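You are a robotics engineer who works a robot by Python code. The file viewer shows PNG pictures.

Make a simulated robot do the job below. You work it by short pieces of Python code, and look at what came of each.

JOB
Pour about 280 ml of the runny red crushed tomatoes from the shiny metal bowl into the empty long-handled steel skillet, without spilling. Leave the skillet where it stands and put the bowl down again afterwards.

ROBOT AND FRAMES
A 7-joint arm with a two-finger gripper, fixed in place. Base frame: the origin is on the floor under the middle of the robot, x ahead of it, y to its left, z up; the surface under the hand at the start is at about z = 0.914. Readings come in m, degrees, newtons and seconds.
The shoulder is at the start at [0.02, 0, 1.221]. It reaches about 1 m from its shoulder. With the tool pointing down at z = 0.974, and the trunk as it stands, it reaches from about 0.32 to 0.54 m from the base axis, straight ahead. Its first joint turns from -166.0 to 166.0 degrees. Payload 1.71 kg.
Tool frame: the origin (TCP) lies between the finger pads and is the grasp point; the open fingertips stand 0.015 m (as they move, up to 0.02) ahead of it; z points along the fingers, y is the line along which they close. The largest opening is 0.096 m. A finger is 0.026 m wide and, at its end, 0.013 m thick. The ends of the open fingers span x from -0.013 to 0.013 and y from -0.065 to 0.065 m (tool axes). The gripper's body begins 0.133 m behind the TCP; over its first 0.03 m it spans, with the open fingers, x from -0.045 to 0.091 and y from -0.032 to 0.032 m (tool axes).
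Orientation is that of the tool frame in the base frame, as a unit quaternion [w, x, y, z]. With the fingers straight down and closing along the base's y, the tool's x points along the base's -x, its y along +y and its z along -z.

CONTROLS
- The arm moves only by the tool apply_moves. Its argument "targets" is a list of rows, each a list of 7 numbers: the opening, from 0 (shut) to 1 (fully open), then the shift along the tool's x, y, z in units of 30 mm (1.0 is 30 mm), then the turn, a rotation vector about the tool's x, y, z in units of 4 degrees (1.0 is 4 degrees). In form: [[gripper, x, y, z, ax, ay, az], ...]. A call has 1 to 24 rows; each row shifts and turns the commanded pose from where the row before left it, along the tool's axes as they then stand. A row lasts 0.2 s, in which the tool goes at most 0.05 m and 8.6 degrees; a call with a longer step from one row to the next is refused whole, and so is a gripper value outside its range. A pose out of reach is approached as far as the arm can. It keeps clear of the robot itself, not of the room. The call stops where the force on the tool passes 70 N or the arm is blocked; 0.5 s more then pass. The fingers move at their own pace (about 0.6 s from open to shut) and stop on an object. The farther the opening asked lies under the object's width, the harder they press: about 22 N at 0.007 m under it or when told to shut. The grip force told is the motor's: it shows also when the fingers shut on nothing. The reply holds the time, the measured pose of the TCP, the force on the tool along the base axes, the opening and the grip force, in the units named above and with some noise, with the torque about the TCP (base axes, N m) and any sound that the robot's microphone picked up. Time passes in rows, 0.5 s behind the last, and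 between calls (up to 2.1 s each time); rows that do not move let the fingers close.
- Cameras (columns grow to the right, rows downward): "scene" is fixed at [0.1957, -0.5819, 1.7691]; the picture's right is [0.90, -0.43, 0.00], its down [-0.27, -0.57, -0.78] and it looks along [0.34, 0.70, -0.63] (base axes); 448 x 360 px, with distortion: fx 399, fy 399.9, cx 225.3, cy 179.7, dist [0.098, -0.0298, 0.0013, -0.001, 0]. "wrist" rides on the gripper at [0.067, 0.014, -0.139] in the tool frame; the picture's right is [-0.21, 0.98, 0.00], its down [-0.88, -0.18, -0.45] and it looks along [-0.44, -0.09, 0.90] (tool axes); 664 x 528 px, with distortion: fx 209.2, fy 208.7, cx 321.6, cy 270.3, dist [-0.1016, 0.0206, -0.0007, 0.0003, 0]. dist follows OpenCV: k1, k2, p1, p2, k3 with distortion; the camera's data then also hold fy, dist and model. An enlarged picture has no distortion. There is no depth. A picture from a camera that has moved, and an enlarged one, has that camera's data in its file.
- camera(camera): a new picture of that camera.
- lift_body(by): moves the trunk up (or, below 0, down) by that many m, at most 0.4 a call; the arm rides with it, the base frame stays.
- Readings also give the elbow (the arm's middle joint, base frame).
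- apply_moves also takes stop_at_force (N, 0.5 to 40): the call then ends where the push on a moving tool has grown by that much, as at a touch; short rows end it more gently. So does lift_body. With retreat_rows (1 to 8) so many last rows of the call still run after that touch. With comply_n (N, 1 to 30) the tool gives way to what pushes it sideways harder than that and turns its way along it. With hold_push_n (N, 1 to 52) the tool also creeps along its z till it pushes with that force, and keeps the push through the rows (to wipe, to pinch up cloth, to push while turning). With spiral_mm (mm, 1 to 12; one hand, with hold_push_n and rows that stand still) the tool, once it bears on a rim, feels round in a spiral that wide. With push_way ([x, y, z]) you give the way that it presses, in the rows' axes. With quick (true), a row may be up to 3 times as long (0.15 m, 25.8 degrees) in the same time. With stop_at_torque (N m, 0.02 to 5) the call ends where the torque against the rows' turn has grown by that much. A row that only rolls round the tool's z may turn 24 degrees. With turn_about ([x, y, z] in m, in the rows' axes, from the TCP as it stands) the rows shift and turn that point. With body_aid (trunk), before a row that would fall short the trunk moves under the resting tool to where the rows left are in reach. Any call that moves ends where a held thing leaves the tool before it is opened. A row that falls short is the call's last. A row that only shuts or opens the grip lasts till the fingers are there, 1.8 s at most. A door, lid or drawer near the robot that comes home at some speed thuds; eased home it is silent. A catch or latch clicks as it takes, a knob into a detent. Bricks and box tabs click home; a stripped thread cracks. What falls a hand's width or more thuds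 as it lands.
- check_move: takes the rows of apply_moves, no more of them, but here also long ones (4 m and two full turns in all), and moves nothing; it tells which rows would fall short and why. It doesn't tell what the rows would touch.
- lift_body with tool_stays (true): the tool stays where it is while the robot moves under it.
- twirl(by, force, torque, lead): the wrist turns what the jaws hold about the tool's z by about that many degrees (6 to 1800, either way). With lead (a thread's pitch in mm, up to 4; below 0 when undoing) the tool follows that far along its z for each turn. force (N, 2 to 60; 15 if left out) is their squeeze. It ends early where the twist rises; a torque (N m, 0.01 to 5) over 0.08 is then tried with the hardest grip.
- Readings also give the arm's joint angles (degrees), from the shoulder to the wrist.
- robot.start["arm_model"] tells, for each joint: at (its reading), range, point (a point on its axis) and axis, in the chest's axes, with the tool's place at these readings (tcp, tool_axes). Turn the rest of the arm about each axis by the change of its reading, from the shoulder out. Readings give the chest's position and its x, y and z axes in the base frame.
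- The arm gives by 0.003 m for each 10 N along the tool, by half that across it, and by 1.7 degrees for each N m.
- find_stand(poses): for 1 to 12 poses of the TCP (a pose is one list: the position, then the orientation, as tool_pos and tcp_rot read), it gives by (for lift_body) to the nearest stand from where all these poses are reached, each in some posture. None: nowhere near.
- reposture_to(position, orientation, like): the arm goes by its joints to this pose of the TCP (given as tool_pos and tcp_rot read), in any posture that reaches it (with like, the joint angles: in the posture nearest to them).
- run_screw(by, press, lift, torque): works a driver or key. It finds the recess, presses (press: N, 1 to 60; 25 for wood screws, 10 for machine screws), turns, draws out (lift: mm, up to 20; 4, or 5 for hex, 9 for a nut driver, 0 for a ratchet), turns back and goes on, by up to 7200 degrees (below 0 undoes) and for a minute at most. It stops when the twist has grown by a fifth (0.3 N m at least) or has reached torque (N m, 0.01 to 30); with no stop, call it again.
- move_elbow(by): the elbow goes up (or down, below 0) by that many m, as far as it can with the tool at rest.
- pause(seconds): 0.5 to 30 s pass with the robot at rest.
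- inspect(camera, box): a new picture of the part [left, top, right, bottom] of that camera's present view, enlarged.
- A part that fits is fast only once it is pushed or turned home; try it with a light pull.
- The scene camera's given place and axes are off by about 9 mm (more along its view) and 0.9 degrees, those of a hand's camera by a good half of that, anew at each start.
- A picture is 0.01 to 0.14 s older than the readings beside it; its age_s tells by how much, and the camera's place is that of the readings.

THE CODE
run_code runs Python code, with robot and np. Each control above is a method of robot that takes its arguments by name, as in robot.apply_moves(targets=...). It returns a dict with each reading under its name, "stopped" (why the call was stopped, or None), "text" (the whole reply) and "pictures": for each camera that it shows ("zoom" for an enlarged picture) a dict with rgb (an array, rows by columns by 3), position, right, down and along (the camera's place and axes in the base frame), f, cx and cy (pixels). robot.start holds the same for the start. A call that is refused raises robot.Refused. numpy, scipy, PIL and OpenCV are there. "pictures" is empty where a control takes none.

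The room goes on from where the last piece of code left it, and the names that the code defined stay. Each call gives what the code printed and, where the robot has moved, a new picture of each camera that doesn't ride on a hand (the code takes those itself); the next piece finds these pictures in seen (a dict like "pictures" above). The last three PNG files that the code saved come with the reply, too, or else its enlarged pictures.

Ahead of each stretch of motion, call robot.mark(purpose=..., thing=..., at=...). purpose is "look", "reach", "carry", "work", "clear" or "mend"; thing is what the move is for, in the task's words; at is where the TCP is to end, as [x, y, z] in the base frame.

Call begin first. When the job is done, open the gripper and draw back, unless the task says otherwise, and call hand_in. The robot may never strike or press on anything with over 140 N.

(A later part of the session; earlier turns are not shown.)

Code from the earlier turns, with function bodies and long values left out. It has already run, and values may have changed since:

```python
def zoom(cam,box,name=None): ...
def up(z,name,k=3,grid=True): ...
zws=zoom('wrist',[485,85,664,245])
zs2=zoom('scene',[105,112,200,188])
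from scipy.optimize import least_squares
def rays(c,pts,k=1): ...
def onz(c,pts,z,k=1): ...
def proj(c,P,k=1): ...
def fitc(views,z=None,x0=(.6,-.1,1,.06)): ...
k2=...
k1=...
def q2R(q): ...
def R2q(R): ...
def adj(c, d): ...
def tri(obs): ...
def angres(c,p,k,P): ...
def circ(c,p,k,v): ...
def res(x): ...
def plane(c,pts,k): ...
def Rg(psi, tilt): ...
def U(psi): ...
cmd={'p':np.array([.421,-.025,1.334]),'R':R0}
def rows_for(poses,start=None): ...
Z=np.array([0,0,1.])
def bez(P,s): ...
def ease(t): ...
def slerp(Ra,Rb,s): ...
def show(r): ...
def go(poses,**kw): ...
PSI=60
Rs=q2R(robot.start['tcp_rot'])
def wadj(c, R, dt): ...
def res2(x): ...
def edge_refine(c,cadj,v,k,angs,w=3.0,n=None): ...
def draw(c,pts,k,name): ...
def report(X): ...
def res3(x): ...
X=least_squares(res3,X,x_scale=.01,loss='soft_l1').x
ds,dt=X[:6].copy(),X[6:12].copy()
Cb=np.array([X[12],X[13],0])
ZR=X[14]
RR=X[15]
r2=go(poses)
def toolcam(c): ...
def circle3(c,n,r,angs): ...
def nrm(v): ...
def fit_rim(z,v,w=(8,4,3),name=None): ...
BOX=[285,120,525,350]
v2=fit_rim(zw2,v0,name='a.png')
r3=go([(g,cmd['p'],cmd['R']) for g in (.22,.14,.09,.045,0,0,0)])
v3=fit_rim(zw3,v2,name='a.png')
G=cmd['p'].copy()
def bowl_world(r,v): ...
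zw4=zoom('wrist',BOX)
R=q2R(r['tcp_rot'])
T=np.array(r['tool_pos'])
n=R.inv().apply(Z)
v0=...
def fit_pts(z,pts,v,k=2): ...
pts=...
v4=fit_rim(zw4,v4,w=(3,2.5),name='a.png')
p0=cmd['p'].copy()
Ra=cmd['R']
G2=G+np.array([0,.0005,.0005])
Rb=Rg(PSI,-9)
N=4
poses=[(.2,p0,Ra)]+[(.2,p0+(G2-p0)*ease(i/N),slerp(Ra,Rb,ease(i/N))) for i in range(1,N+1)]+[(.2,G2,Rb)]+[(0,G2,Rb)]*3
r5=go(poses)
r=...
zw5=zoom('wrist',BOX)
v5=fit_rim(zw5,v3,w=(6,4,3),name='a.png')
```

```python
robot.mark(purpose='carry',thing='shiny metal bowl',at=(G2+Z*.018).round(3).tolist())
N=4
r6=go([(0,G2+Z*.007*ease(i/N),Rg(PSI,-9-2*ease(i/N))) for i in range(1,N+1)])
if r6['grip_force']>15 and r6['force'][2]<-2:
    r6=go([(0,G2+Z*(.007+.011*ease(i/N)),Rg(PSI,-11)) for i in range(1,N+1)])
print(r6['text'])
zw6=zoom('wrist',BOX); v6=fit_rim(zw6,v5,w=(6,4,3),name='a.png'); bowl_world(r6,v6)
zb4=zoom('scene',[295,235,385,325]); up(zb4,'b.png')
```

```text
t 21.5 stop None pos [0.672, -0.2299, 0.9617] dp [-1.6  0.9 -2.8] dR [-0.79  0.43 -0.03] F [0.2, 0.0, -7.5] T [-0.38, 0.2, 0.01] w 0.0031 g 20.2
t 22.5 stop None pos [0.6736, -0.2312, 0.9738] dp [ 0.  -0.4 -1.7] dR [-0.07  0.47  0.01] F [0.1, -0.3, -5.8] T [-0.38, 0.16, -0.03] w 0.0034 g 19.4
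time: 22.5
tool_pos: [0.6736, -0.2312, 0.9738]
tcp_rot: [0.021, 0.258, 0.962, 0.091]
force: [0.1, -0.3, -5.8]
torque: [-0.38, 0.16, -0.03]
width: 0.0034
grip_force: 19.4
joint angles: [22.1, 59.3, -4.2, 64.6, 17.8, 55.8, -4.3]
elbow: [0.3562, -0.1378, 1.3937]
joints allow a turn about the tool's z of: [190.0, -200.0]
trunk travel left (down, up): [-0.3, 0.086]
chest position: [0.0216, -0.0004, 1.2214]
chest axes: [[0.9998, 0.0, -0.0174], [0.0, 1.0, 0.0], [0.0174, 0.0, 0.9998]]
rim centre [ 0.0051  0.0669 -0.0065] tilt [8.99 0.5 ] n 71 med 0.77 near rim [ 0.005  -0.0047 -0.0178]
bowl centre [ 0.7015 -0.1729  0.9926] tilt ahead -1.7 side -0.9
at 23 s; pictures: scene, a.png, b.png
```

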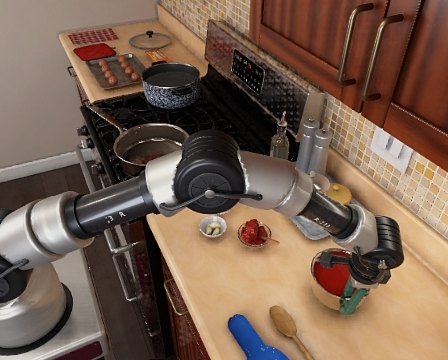

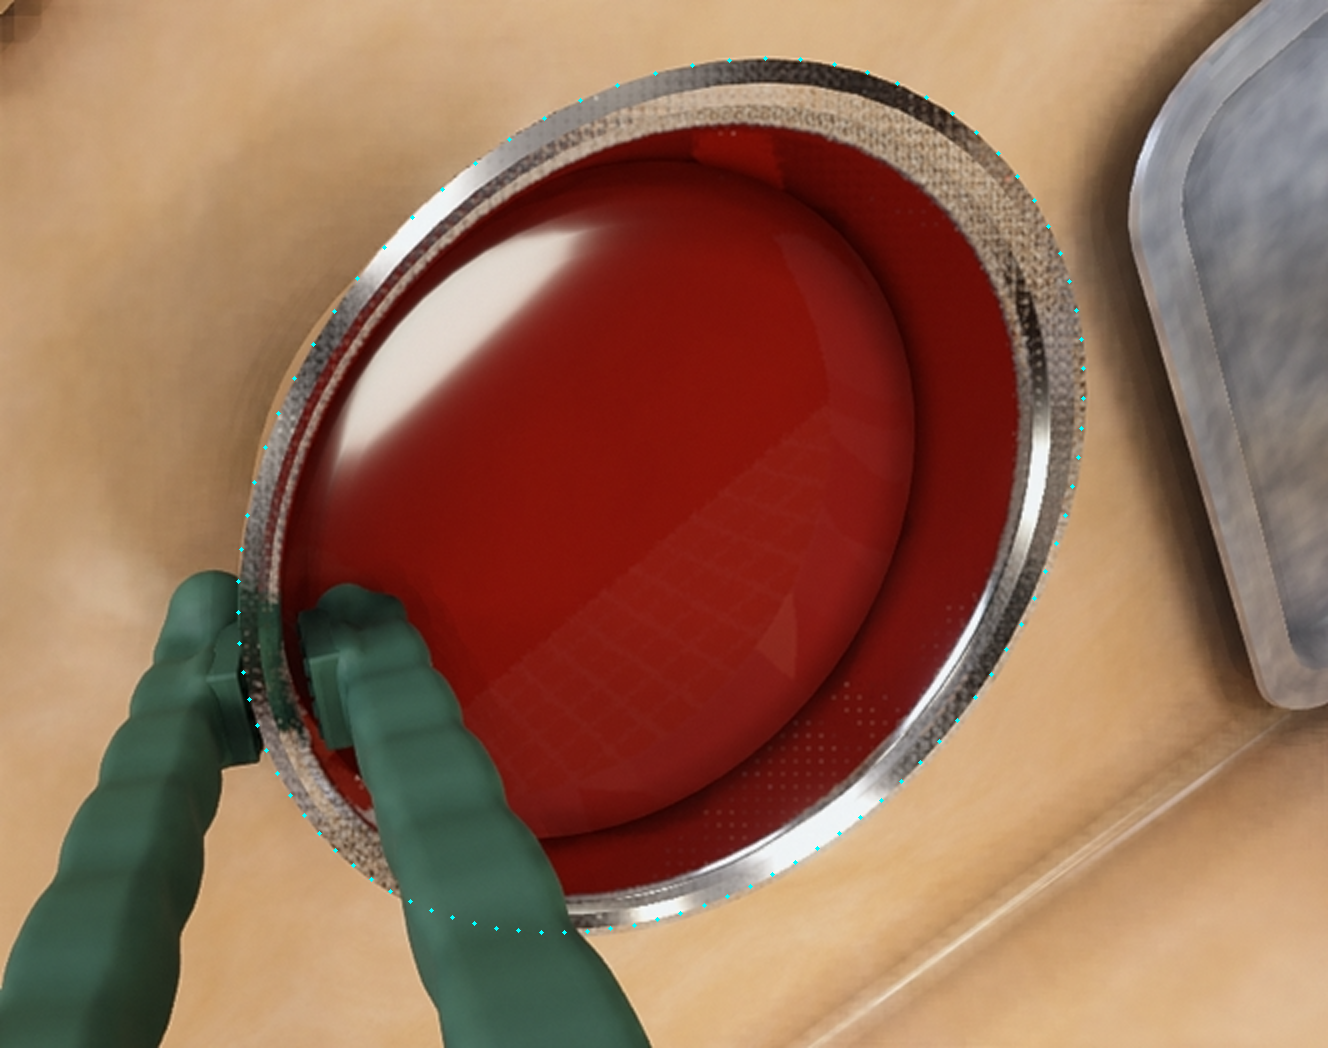

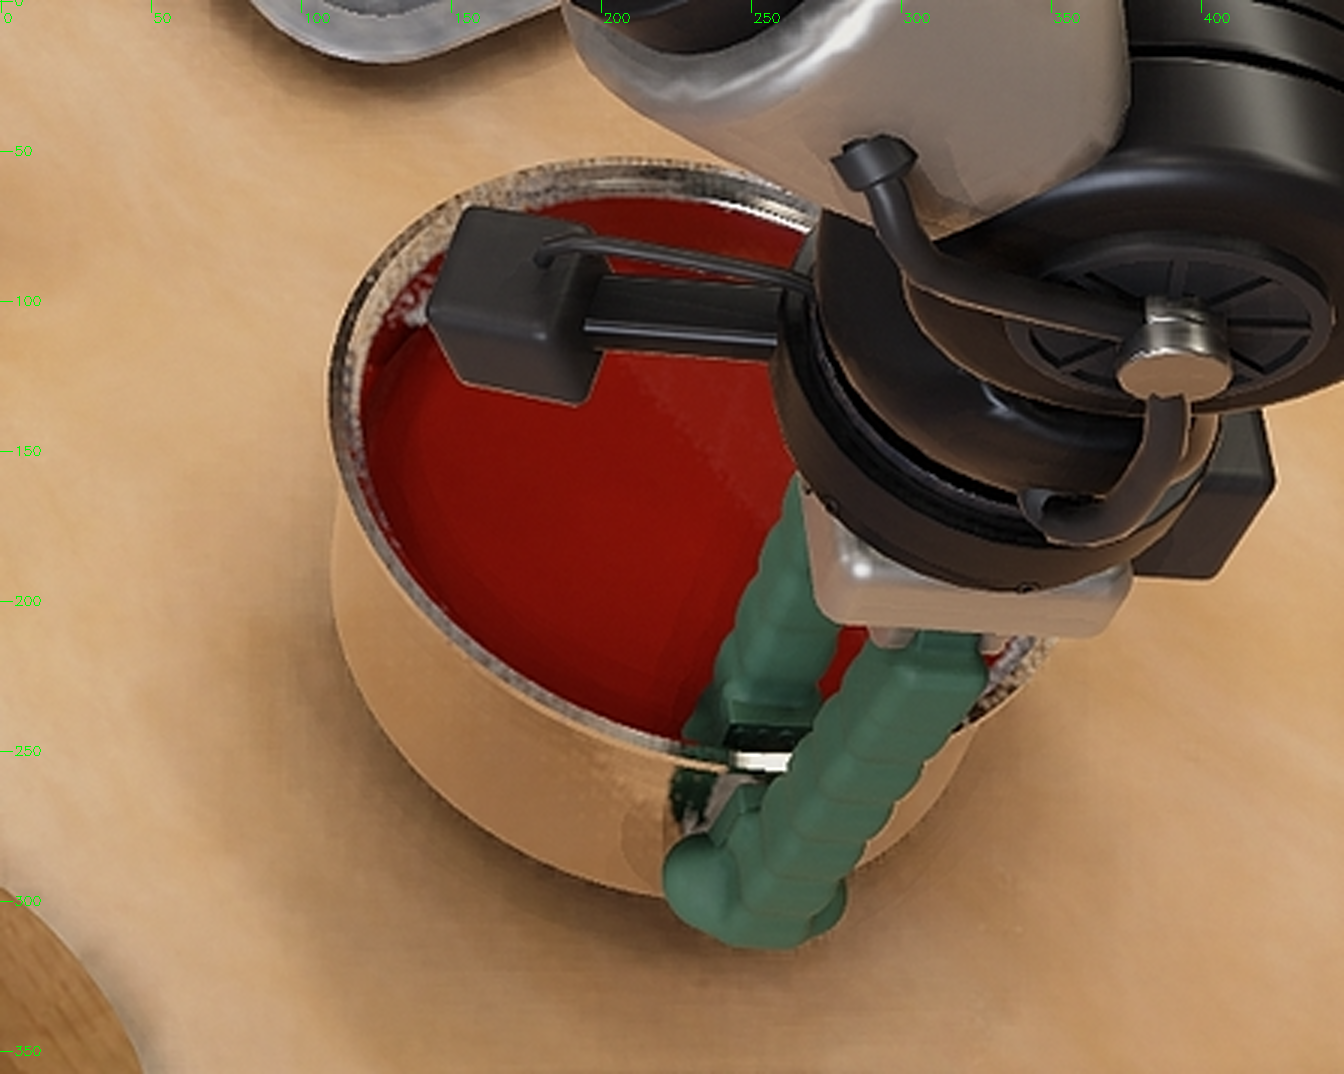

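```python
rr=robot.pause(seconds=3); print(rr['text']); W_a=rr
zw6=zoom('wrist',BOX); v6b=fit_rim(zw6,v6,w=(4,3)); bowl_world(rr,v6b)
Cs=np.array([X[20],X[21],0]); PP=125; L0=-9.5
BC=v6b[:3].copy(); BN=nrm(v6b)
LIP=circle3(BC,BN,RR,[0])[0]; print('lip in tool',LIP)
def pose_lip(lip,tilt,psi=PP):
    R=Rg(psi,L0+tilt); return np.array(lip)-R.apply(LIP),R
Pe,Re=pose_lip(Cs+.03*U(PP)+Z*1.125,0); print(Pe)
def prof(N,ramp=.3):
    t=(np.arange(2000)+.5)/2000; v=np.minimum(1,np.minimum(t,1-t)/ramp); v=.5-.5*np.cos(np.pi*v); s=np.r_[0,np.cumsum(v)]/v.sum()
    return np.interp(np.arange(1,N+1)/N,np.linspace(0,1,2001),s)
def arcpath(P,ss):
    u=np.linspace(0,1,400); Q=np.array([bez(P,a) for a in u]); L=np.r_[0,np.cumsum(np.linalg.norm(np.diff(Q,axis=0),axis=1))]
    return [bez(P,np.interp(s*L[-1],L,u)) for s in ss],L[-1]
p0=cmd['p'].copy(); ss=prof(24,.3)
pts,L=arcpath([p0,p0+[-.08,.02,.13],[.53,.05,1.125],Pe],ss)
carry=[(0,p,Rg(PSI+(PP-PSI)*s,-11+(L0+11)*min(1,3*s))) for p,s in zip(pts,ss)]
rows=np.array(rows_for(carry)); print(L,np.linalg.norm(rows[:,1:4],axis=1).max()*.03, np.linalg.norm(np.diff([p0,p0]+pts+[Pe],2,axis=0),axis=1).max()/.04)
for g,p,R in carry[::2]:
    w=p-R.apply([0,0,.257]); print((p+R.apply(BC)-Z*.07).round(3),'cab',np.hypot(max(0,.669-w[0]),max(0,1.408-w[2])).round(3))
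print(robot.check_move(targets=rows.tolist())['text'])
pour=[(0,)+pose_lip(Cs+.035*U(PP)+Z*zz,t) for zz,t in((1.09,10),(1.06,18),(1.055,30),(1.055,42))]
print(robot.check_move(targets=rows_for([carry[7],carry[13],carry[-1]]+pour))['text'])
```

```text
time: 25.5
tool_pos: [0.6736, -0.2314, 0.9739]
tcp_rot: [0.021, 0.259, 0.961, 0.092]
force: [0.4, -0.2, -7.0]
mean force: [-0.19, -0.13, -6.6]
torque: [-0.36, 0.16, 0.04]
width: 0.0034
grip_force: 19.9
joint angles: [22.1, 59.3, -4.2, 64.6, 17.8, 55.8, -4.3]
elbow: [0.3562, -0.1378, 1.3937]
trunk travel left (down, up): [-0.3, 0.086]
chest position: [0.0214, -0.0005, 1.2214]
chest axes: [[0.9999, 0.0, -0.0172], [0.0, 1.0, 0.0001], [0.0172, -0.0001, 0.9999]]
rim centre [ 0.0052  0.0669 -0.0064] tilt [8.93 0.47] n 71 med 0.75 near rim [ 0.0051 -0.0047 -0.0177]
bowl centre [ 0.7016 -0.1731  0.9928] tilt ahead -1.9 side -0.9
lip in tool [0.0052439  0.13842151 0.00480325]
[0.52906762 0.44265371 1.10689124]
0.7488036562668122 0.04457096783479384 0.2779080776157531
[ 0.701 -0.172  0.925] cab 0.181
[ 0.691 -0.168  0.939] cab 0.168
[ 0.659 -0.144  0.977] cab 0.137
[ 0.618 -0.079  1.016] cab 0.117
[0.583 0.004 1.039] cab 0.116
[0.556 0.091 1.052] cab 0.121
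[0.535 0.178 1.058] cab 0.125
[0.518 0.264 1.06 ] cab 0.127
[0.504 0.35  1.059] cab 0.128
[0.494 0.427 1.057] cab 0.127
[0.489 0.476 1.055] cab 0.126
[0.488 0.492 1.054] cab 0.125
every row is in reach
every row is in reach
at 26 s; pictures: scene, 079_zoom.png
```

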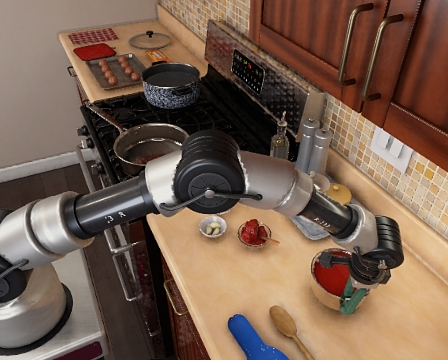

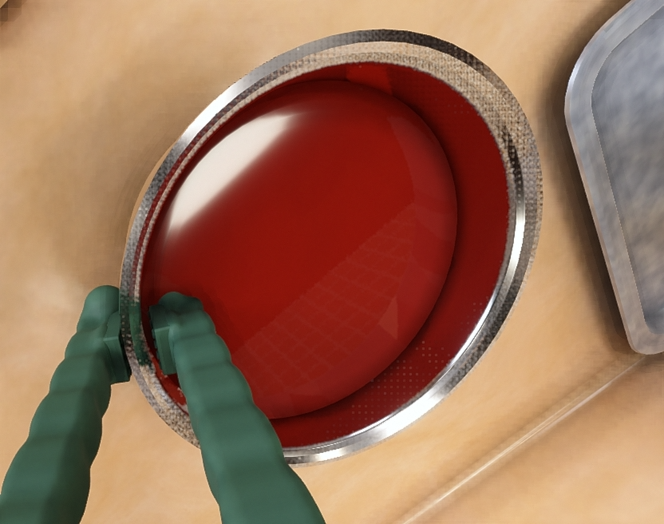

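```python
robot.mark(purpose='carry',thing='shiny metal bowl of crushed tomatoes',at=Pe.round(3).tolist())
r7=go(carry); print(r7['text'])
w7=robot.camera(camera='wrist')['pictures']['wrist']; up(w7,'w.png',2)
zs7=zoom('scene',[90,60,240,195]); up(zs7,'b.png')
```

```text
t 30.9 stop None pos [0.5253, 0.4421, 1.1055] dp [-3.8 -0.6 -1.4] dR [0.04 0.26 0.07] F [0.1, -0.3, -6.0] T [-0.34, -0.22, 0.03] w 0.0034 g 19.6
time: 30.9
tool_pos: [0.5253, 0.4421, 1.1055]
tcp_rot: [-0.027, -0.3, 0.95, 0.08]
force: [0.1, -0.3, -6.0]
torque: [-0.34, -0.22, 0.03]
width: 0.0034
grip_force: 19.6
joint angles: [-32.6, 48.4, 12.1, 64.4, 0.1, 66.2, 5.3]
elbow: [0.2916, 0.1834, 1.4594]
joints allow a turn about the tool's z of: [190.0, -200.0]
trunk travel left (down, up): [-0.3, 0.086]
chest position: [0.0205, 0.0011, 1.22]
chest axes: [[0.9999, 0.0, -0.0167], [0.0, 1.0, -0.0003], [0.0167, 0.0003, 0.9999]]
at 31 s; pictures: scene, w.png, b.png
```

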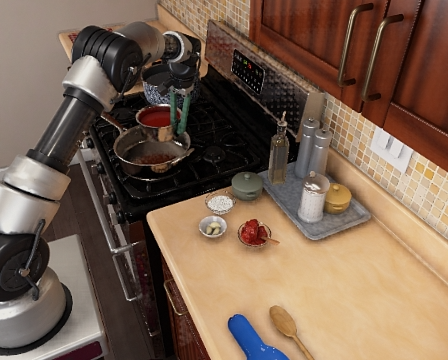

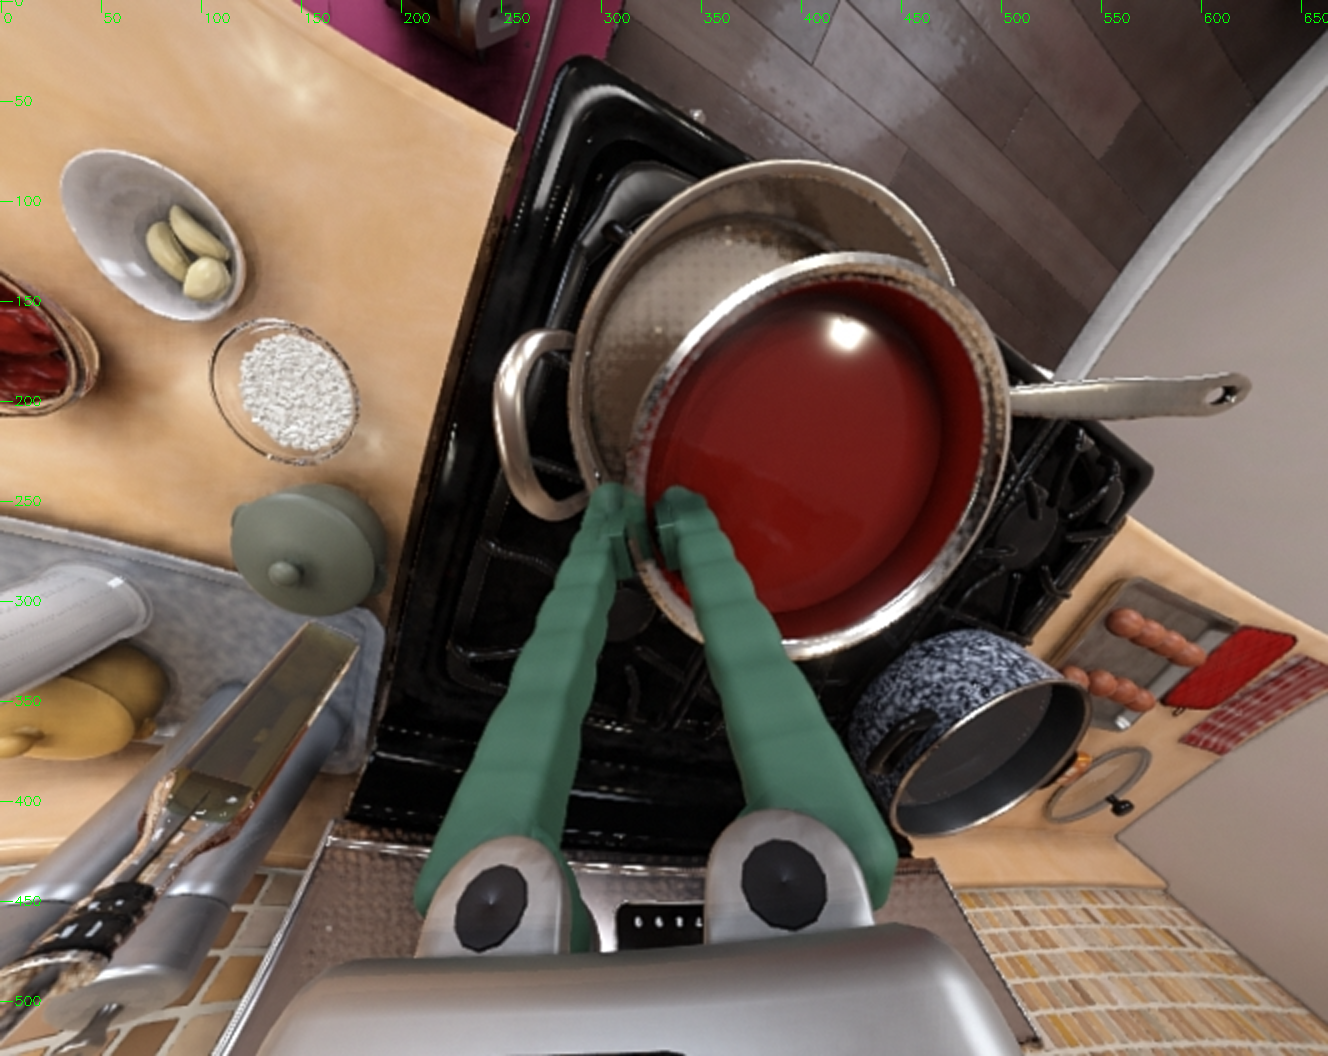

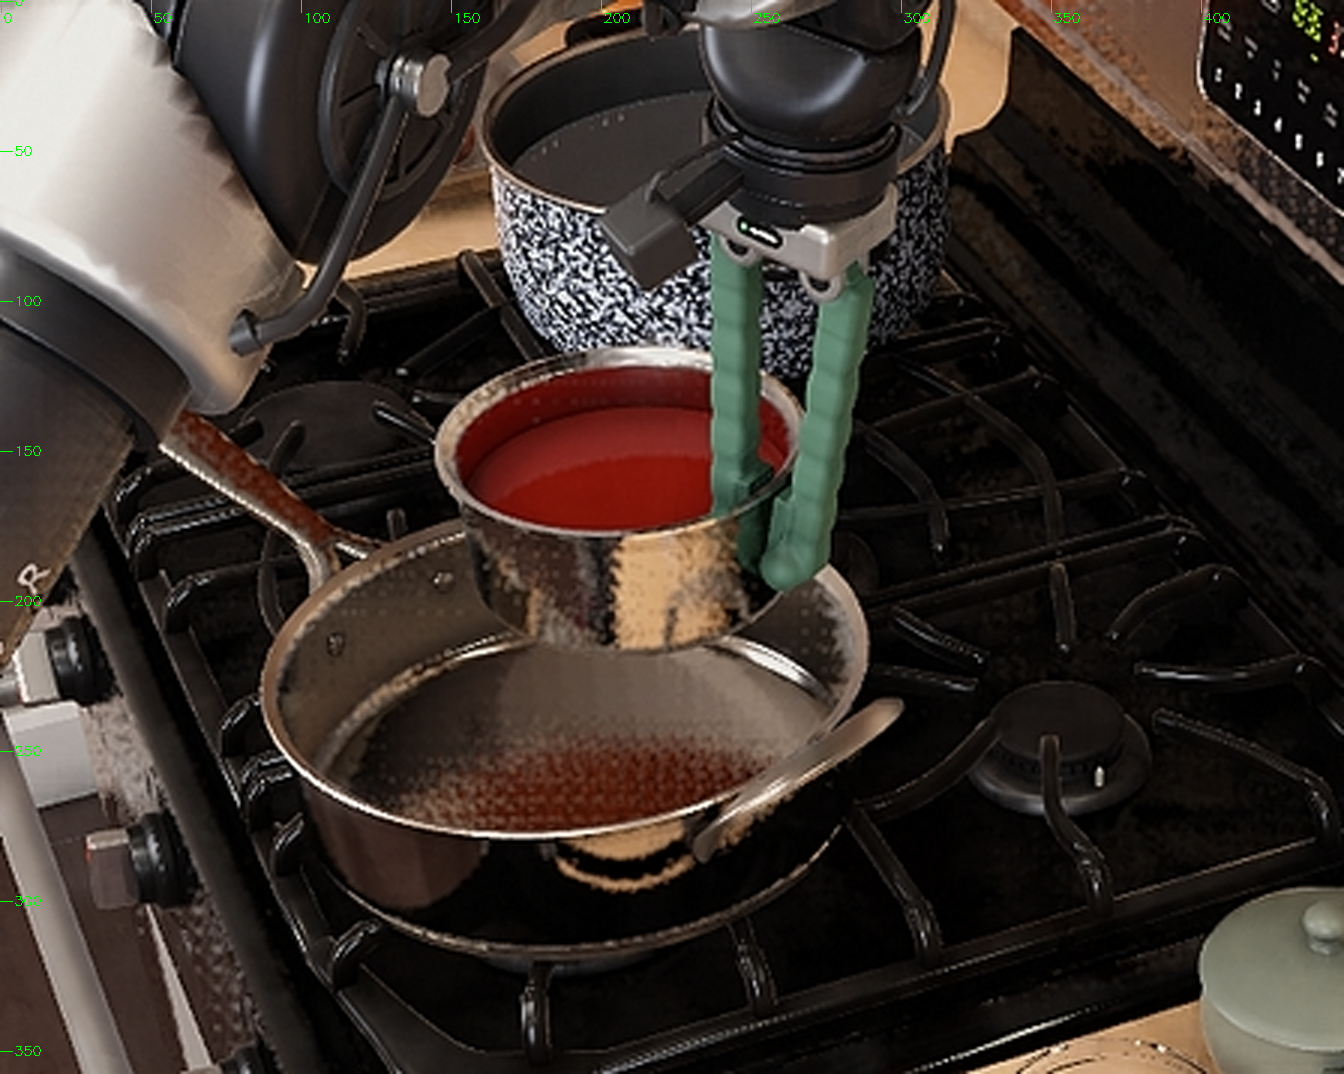

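```python
Ws=[]
for i in range(2):
    rr=robot.pause(seconds=3); Ws.append(rr['mean force']); print(rr['time'],rr['mean force'],rr['torque'],rr['tool_pos'])
R7=q2R(rr['tcp_rot'])
k3=[(568,410),(575,340),(603,275),(650,215),(710,177),(785,159),(850,170),(905,203),(945,255),(580,470)]
print(fitc([(adj(zs2,ds),k1,3),(wadj(zws,Rs,dt),k2,2),(wadj(w7,R7,dt),k3,2)],x0=(.46,.52,1.01,.128)))
print(fitc([(wadj(w7,R7,dt),k3,2)],z=1.008,x0=(.46,.52,1.01,.128)))
zw7=zoom('wrist',BOX); v7=fit_rim(zw7,v6b,w=(4,3),name='a.png'); bowl_world(rr,v7)
# volume model
def inner_r(d,rc=.018,D=.068):
    r=np.where(d<.005,.0645+(.005-d)*.7,.0645-(d-.005)*.03)
    e=np.clip(d-(D-rc),0,rc); return r-(rc-np.sqrt(rc**2-e**2))
def vol(h,tilt,D=.068,rc=.018):
    d=(np.arange(680)+.5)/680*D; r=inner_r(d,rc,D); t=np.radians(max(tilt,1e-3))
    y0=(-d*np.cos(t)-h)/np.sin(t); q=np.clip(y0/r,-1,1)
    return (r**2*(np.arccos(q)-q*np.sqrt(1-q*q))).sum()*D/680*1e6
def held(t,**k):
    return vol(max(-.068*np.sin(np.radians(t)),-.0645*np.sin(np.radians(t))-.005*np.cos(np.radians(t))),t,**k)
V0=vol(-(X[14]-X[18]),0); print('V0',V0)
for t in range(16,44,2): print(t,round(V0-held(t)))
```

```text
33.9 [0.13, 0.16, -6.48] [-0.32, -0.26, 0.01] [0.5256, 0.4421, 1.1054]
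36.9 [0.05, -0.06, -6.64] [-0.35, -0.29, 0.02] [0.5256, 0.4421, 1.1054]
(array([0.4619, 0.5236, 1.0107, 0.1274]), np.float64(0.0014))
(array([0.4598, 0.5254, 1.008 , 0.1286]), np.float64(0.0005))
rim centre [ 0.0051  0.0666 -0.0063] tilt [8.26 0.4 ] n 67 med 0.71 near rim [ 0.005  -0.0051 -0.0167]
bowl centre [0.4843 0.4921 1.1228] tilt ahead -1.4 side -0.6
V0 545.7097713234051
16 -41
18 -8
20 26
22 60
24 95
26 131
28 166
30 200
32 233
34 263
36 291
38 316
40 339
42 360
at 37 s; pictures: scene, a.png
```

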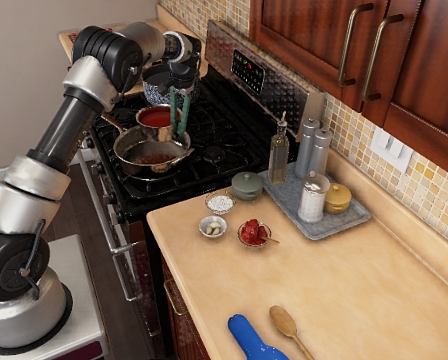

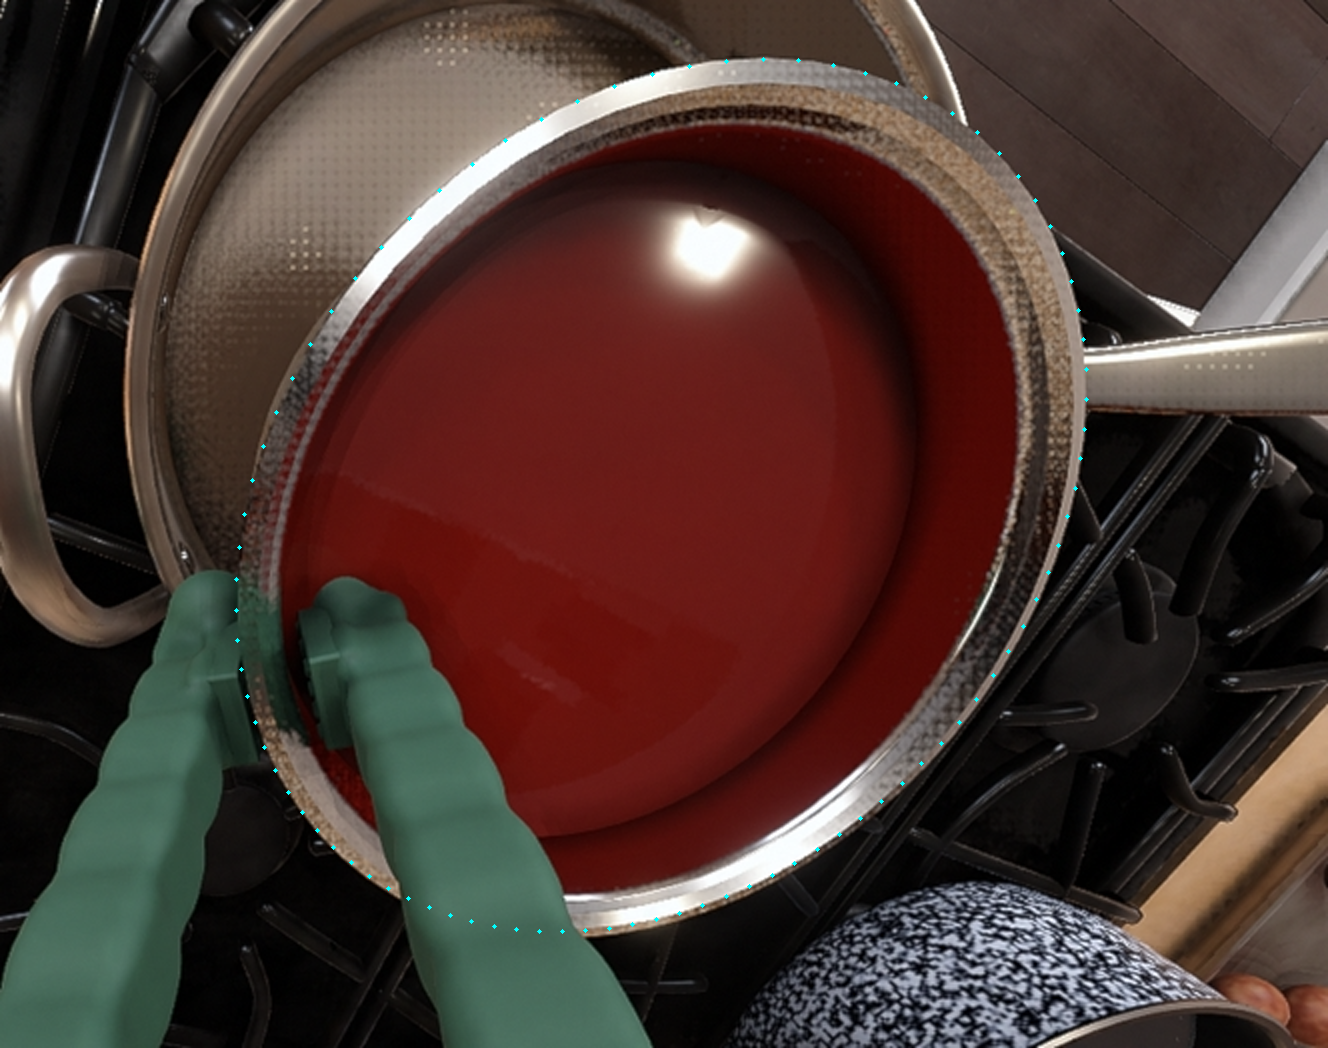

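```python
rr=robot.pause(seconds=6); print(rr['mean force']); Wfull=(6.6*3+6.48*3+6.64*3-rr['mean force'][2]*6)/15; print('Wfull',Wfull)
Cs=np.array([.461,.5245,0])
bp=np.concatenate([circle3(BC-BN*d,BN,r_,np.arange(0,360,10)) for d,r_ in((0,.0724),(.01,.066),(.03,.0655),(.05,.065),(.06,.062),(.066,.056),(.07,.047),(.07,.02))]+[np.array([[0,-.016,.02],[.013,-.016,.02],[-.013,-.016,.02]])])
def clear(p,R):
    Q=p+R.apply(bp); rad=np.linalg.norm(Q[:,:2]-Cs[:2],axis=1)
    return min(np.hypot(np.maximum(0,.116-rad),np.maximum(0,Q[:,2]-1.012)).min(),np.hypot(np.maximum(0,.13-rad),np.maximum(0,Q[:,2]-1.03)).min(),Q[:,2].min()-.95)
lip0=cmd['p']+cmd['R'].apply(LIP); LIPW=Cs+.036*U(PP)+Z*1.06+np.array([.003,0,0])
tl=[.4,1.5,3.2,5.2,7.3,9.4,11.4,13.3,15,16.5,17.8,19,20.1,21.1,22.1,23.1,24.1,25.1,26.1,27,27.8,28.4,28.8,29]
poses=[(0,)+pose_lip(lip0+(LIPW-lip0)*ease(min(1,(i+1)/12)),t) for i,t in enumerate(tl)]
print([round(clear(p,R),3) for g,p,R in poses])
print(robot.check_move(targets=rows_for(poses))['text'])
assert min(clear(p,R) for g,p,R in poses)>.015
robot.mark(purpose='work',thing='pour crushed tomatoes into the skillet',at=poses[-1][1].round(3).tolist())
r8=go(poses); print(r8['text'])
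zw8=zoom('wrist',[270,70,540,350]); up(zw8,'a.png',2)
zs8=zoom('scene',[100,90,210,190]); up(zs8,'b.png')
for i in range(3):
    rr=robot.pause(seconds=1.5); print(rr['time'],rr['mean force'],round((Wfull+rr['mean force'][2])/9.81/1.04*1000))
zs9=zoom('scene',[100,90,210,190]); up(zs9,'c.png')
```

```text
[0.05, 0.01, -6.61]
Wfull 6.587999999999999
[np.float64(0.043), np.float64(0.042), np.float64(0.04), np.float64(0.037), np.float64(0.034), np.float64(0.031), np.float64(0.028), np.float64(0.026), np.float64(0.024), np.float64(0.023), np.float64(0.023), np.float64(0.023), np.float64(0.024), np.float64(0.025), np.float64(0.026), np.float64(0.027), np.float64(0.029), np.float64(0.03), np.float64(0.032), np.float64(0.033), np.float64(0.034), np.float64(0.035), np.float64(0.035), np.float64(0.036)]
every row is in reach
t 48.1 stop None pos [0.5204, 0.4522, 1.1095] dp [-1.2  0.8 -1.2] dR [-0.09  0.1   0.05] F [-0.8, -1.1, -6.0] T [-0.27, -0.25, -0.03] w 0.0034 g 19.9
time: 48.1
tool_pos: [0.5204, 0.4522, 1.1095]
tcp_rot: [0.05, -0.297, 0.94, -0.162]
force: [-0.8, -1.1, -6.0]
torque: [-0.27, -0.25, -0.03]
width: 0.0034
grip_force: 19.9
joint angles: [-51.7, 52.8, -2.4, 56.1, -18.1, 76.5, 20.4]
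elbow: [0.2355, 0.2679, 1.432]
joints allow a turn about the tool's z of: [170.0, -200.0]
trunk travel left (down, up): [-0.3, 0.086]
chest position: [0.0208, 0.001, 1.22]
chest axes: [[0.9999, 0.0, -0.017], [0.0, 1.0, -0.0002], [0.017, 0.0002, 0.9999]]
52.0 [-0.17, -0.19, -5.81] 76
53.5 [0.0, 0.23, -5.75] 82
55.1 [0.17, -0.13, -5.87] 70
at 55 s; pictures: scene, a.png, b.png, c.png
```

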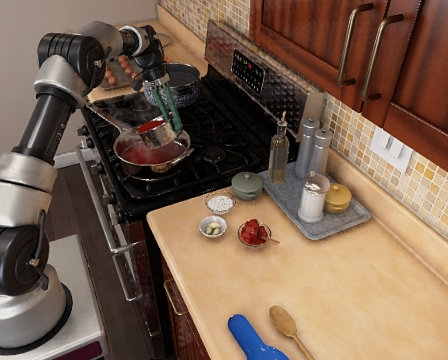

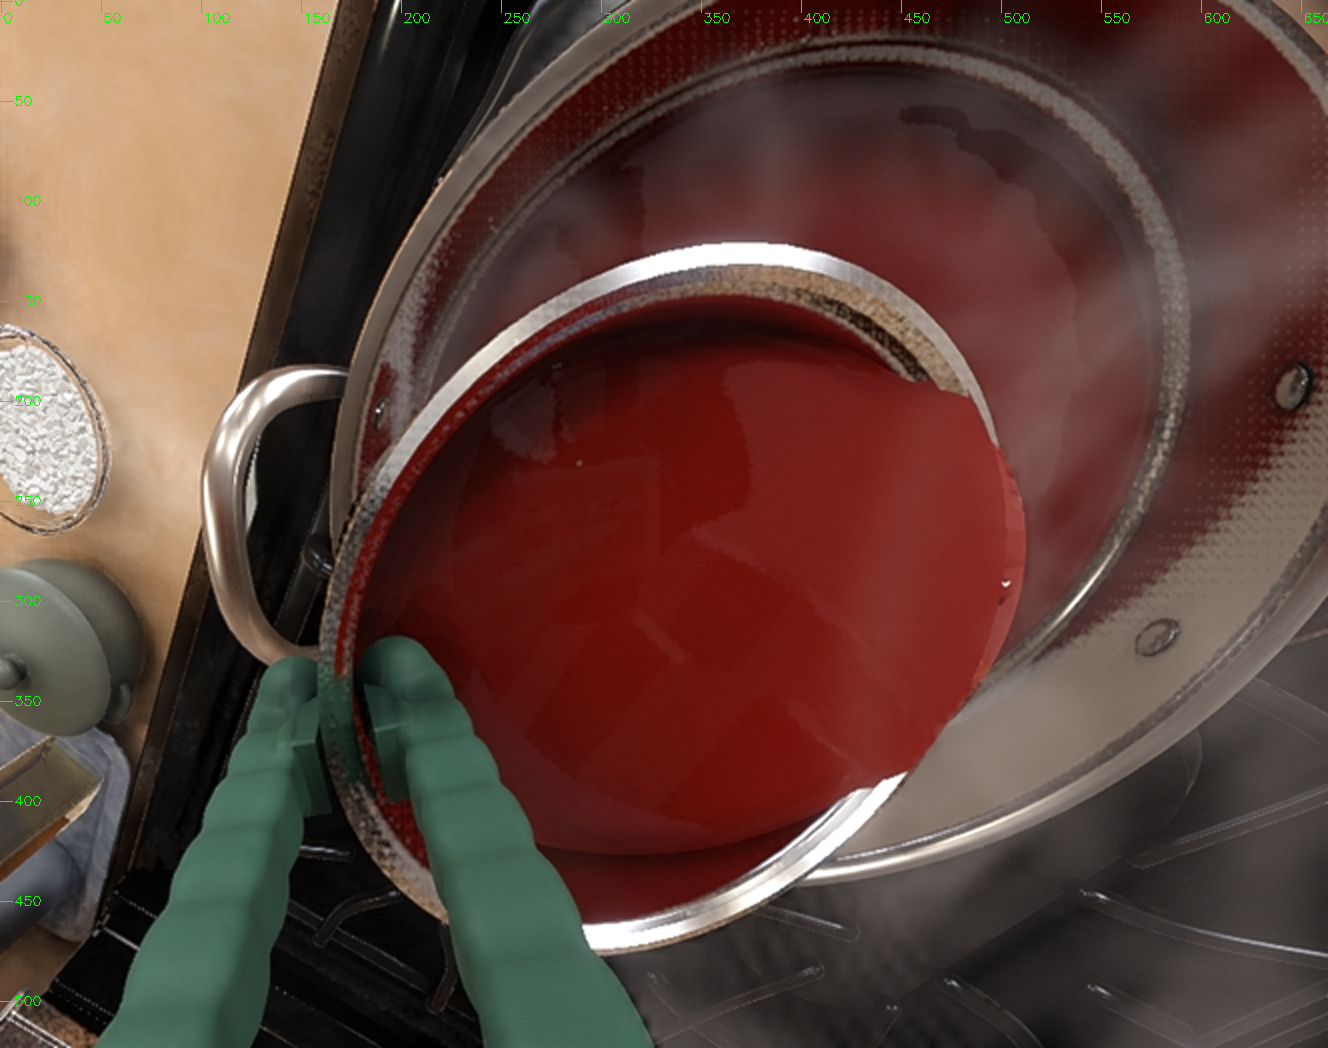

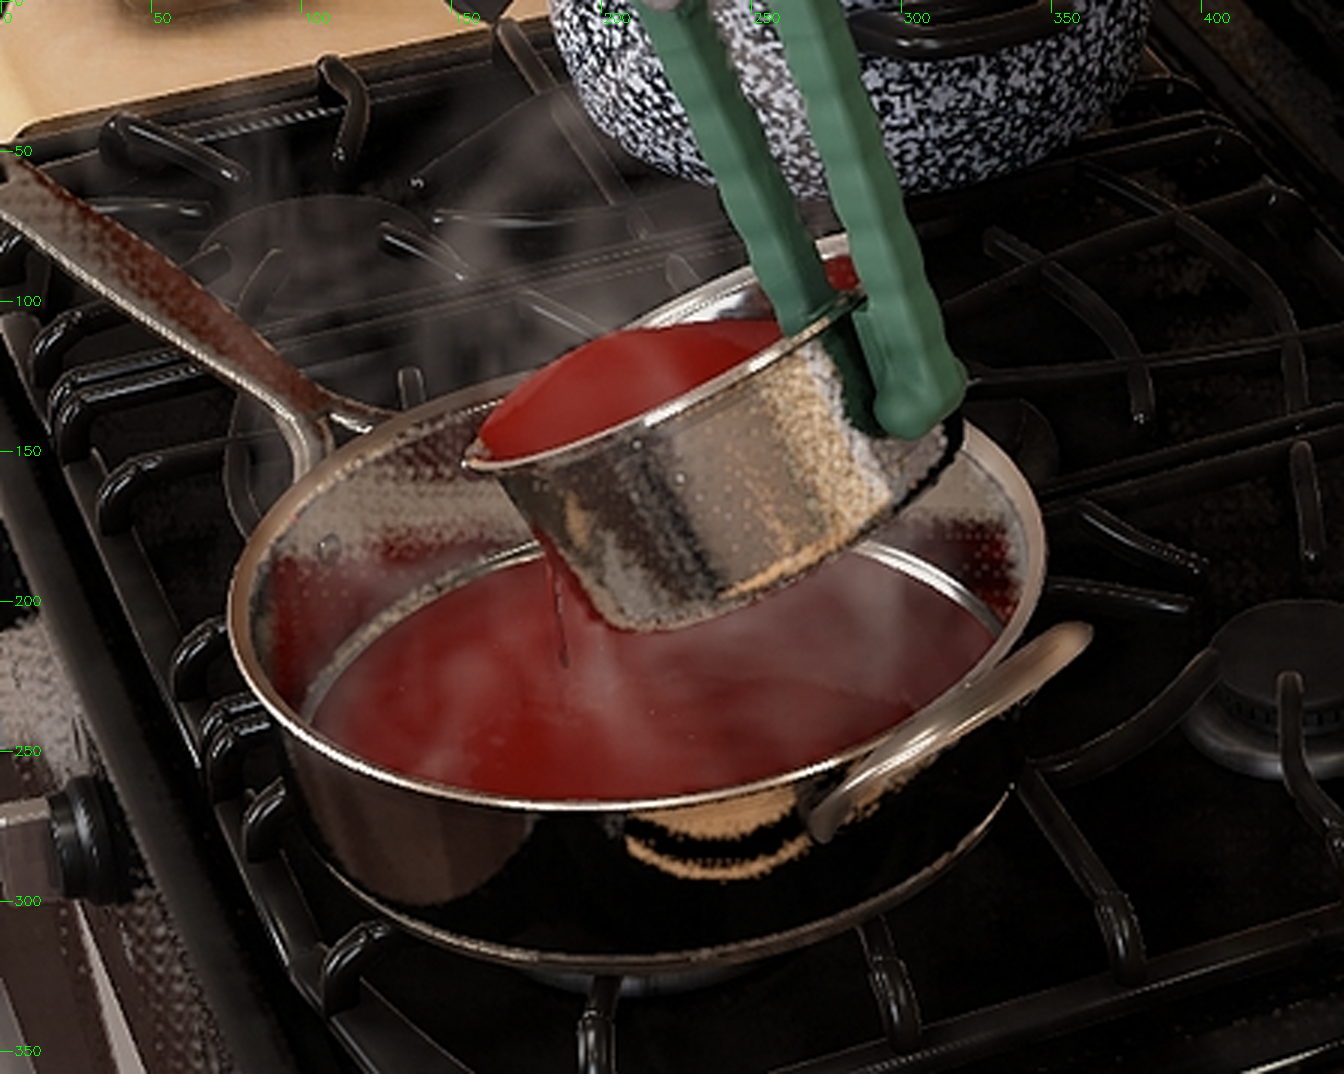

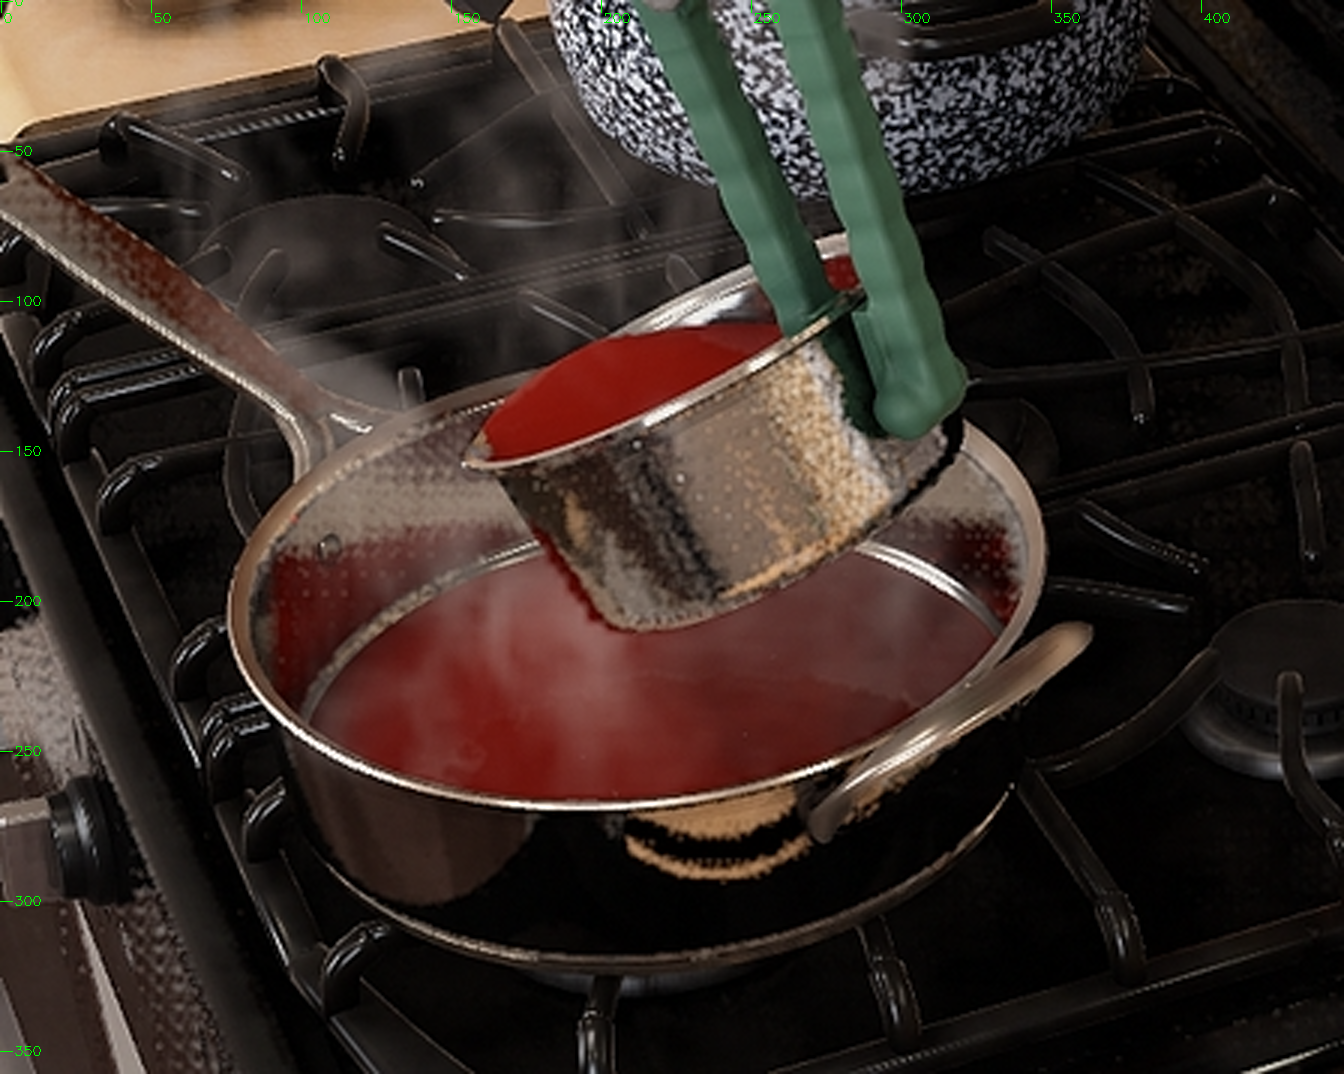

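```python
zw9=zoom('wrist',BOX); r9=rr
def lipz(t): return max(-.068*np.sin(np.radians(t)),-.0645*np.sin(np.radians(t))-.005*np.cos(np.radians(t)))
for h in (.005,.006,.007):
    print(h,[(t,round(V0-vol(lipz(t-1.)+h,t-1.))) for t in (29,36,38,40,42,44,46)])
N=10
poses=[(0,)+pose_lip(LIPW,29+9*s) for s in prof(N,.3)]
print([round(float(clear(p,R)),3) for g,p,R in poses])
robot.mark(purpose='work',thing='pour crushed tomatoes into the skillet',at=poses[-1][1].round(3).tolist())
r10=go(poses)
zs8=zoom('scene',[100,90,210,190]); up(zs8,'b.png')
for sec in (2,5):
    rr=robot.pause(seconds=sec); print(rr['time'],rr['mean force'],round((Wfull+rr['mean force'][2])/9.81/1.04*1000))
zw10=zoom('wrist',BOX); r10=rr; up(zw9,'a.png',2); up(zw10,'c.png',2)
```

```text
0.005 [(29, 96), (36, 215), (38, 244), (40, 272), (42, 297), (44, 319), (46, 340)]
0.006 [(29, 83), (36, 202), (38, 232), (40, 260), (42, 285), (44, 309), (46, 330)]
0.007 [(29, 69), (36, 189), (38, 220), (40, 248), (42, 274), (44, 298), (46, 320)]
[0.036, 0.037, 0.038, 0.04, 0.042, 0.043, 0.045, 0.046, 0.047, 0.047]
t 60.7 stop None pos [0.5141, 0.4588, 1.1307] dp [-2.  -0.4  0.4] dR [-0.11  0.22  0.01] F [-0.1, 0.5, -4.4] T [-0.18, -0.22, 0.01] w 0.0033 g 19.6
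64.1 [0.1, 0.0, -4.27] 227
69.2 [0.11, 0.0, -4.26] 228
at 69 s; pictures: scene, b.png, a.png, c.png
```

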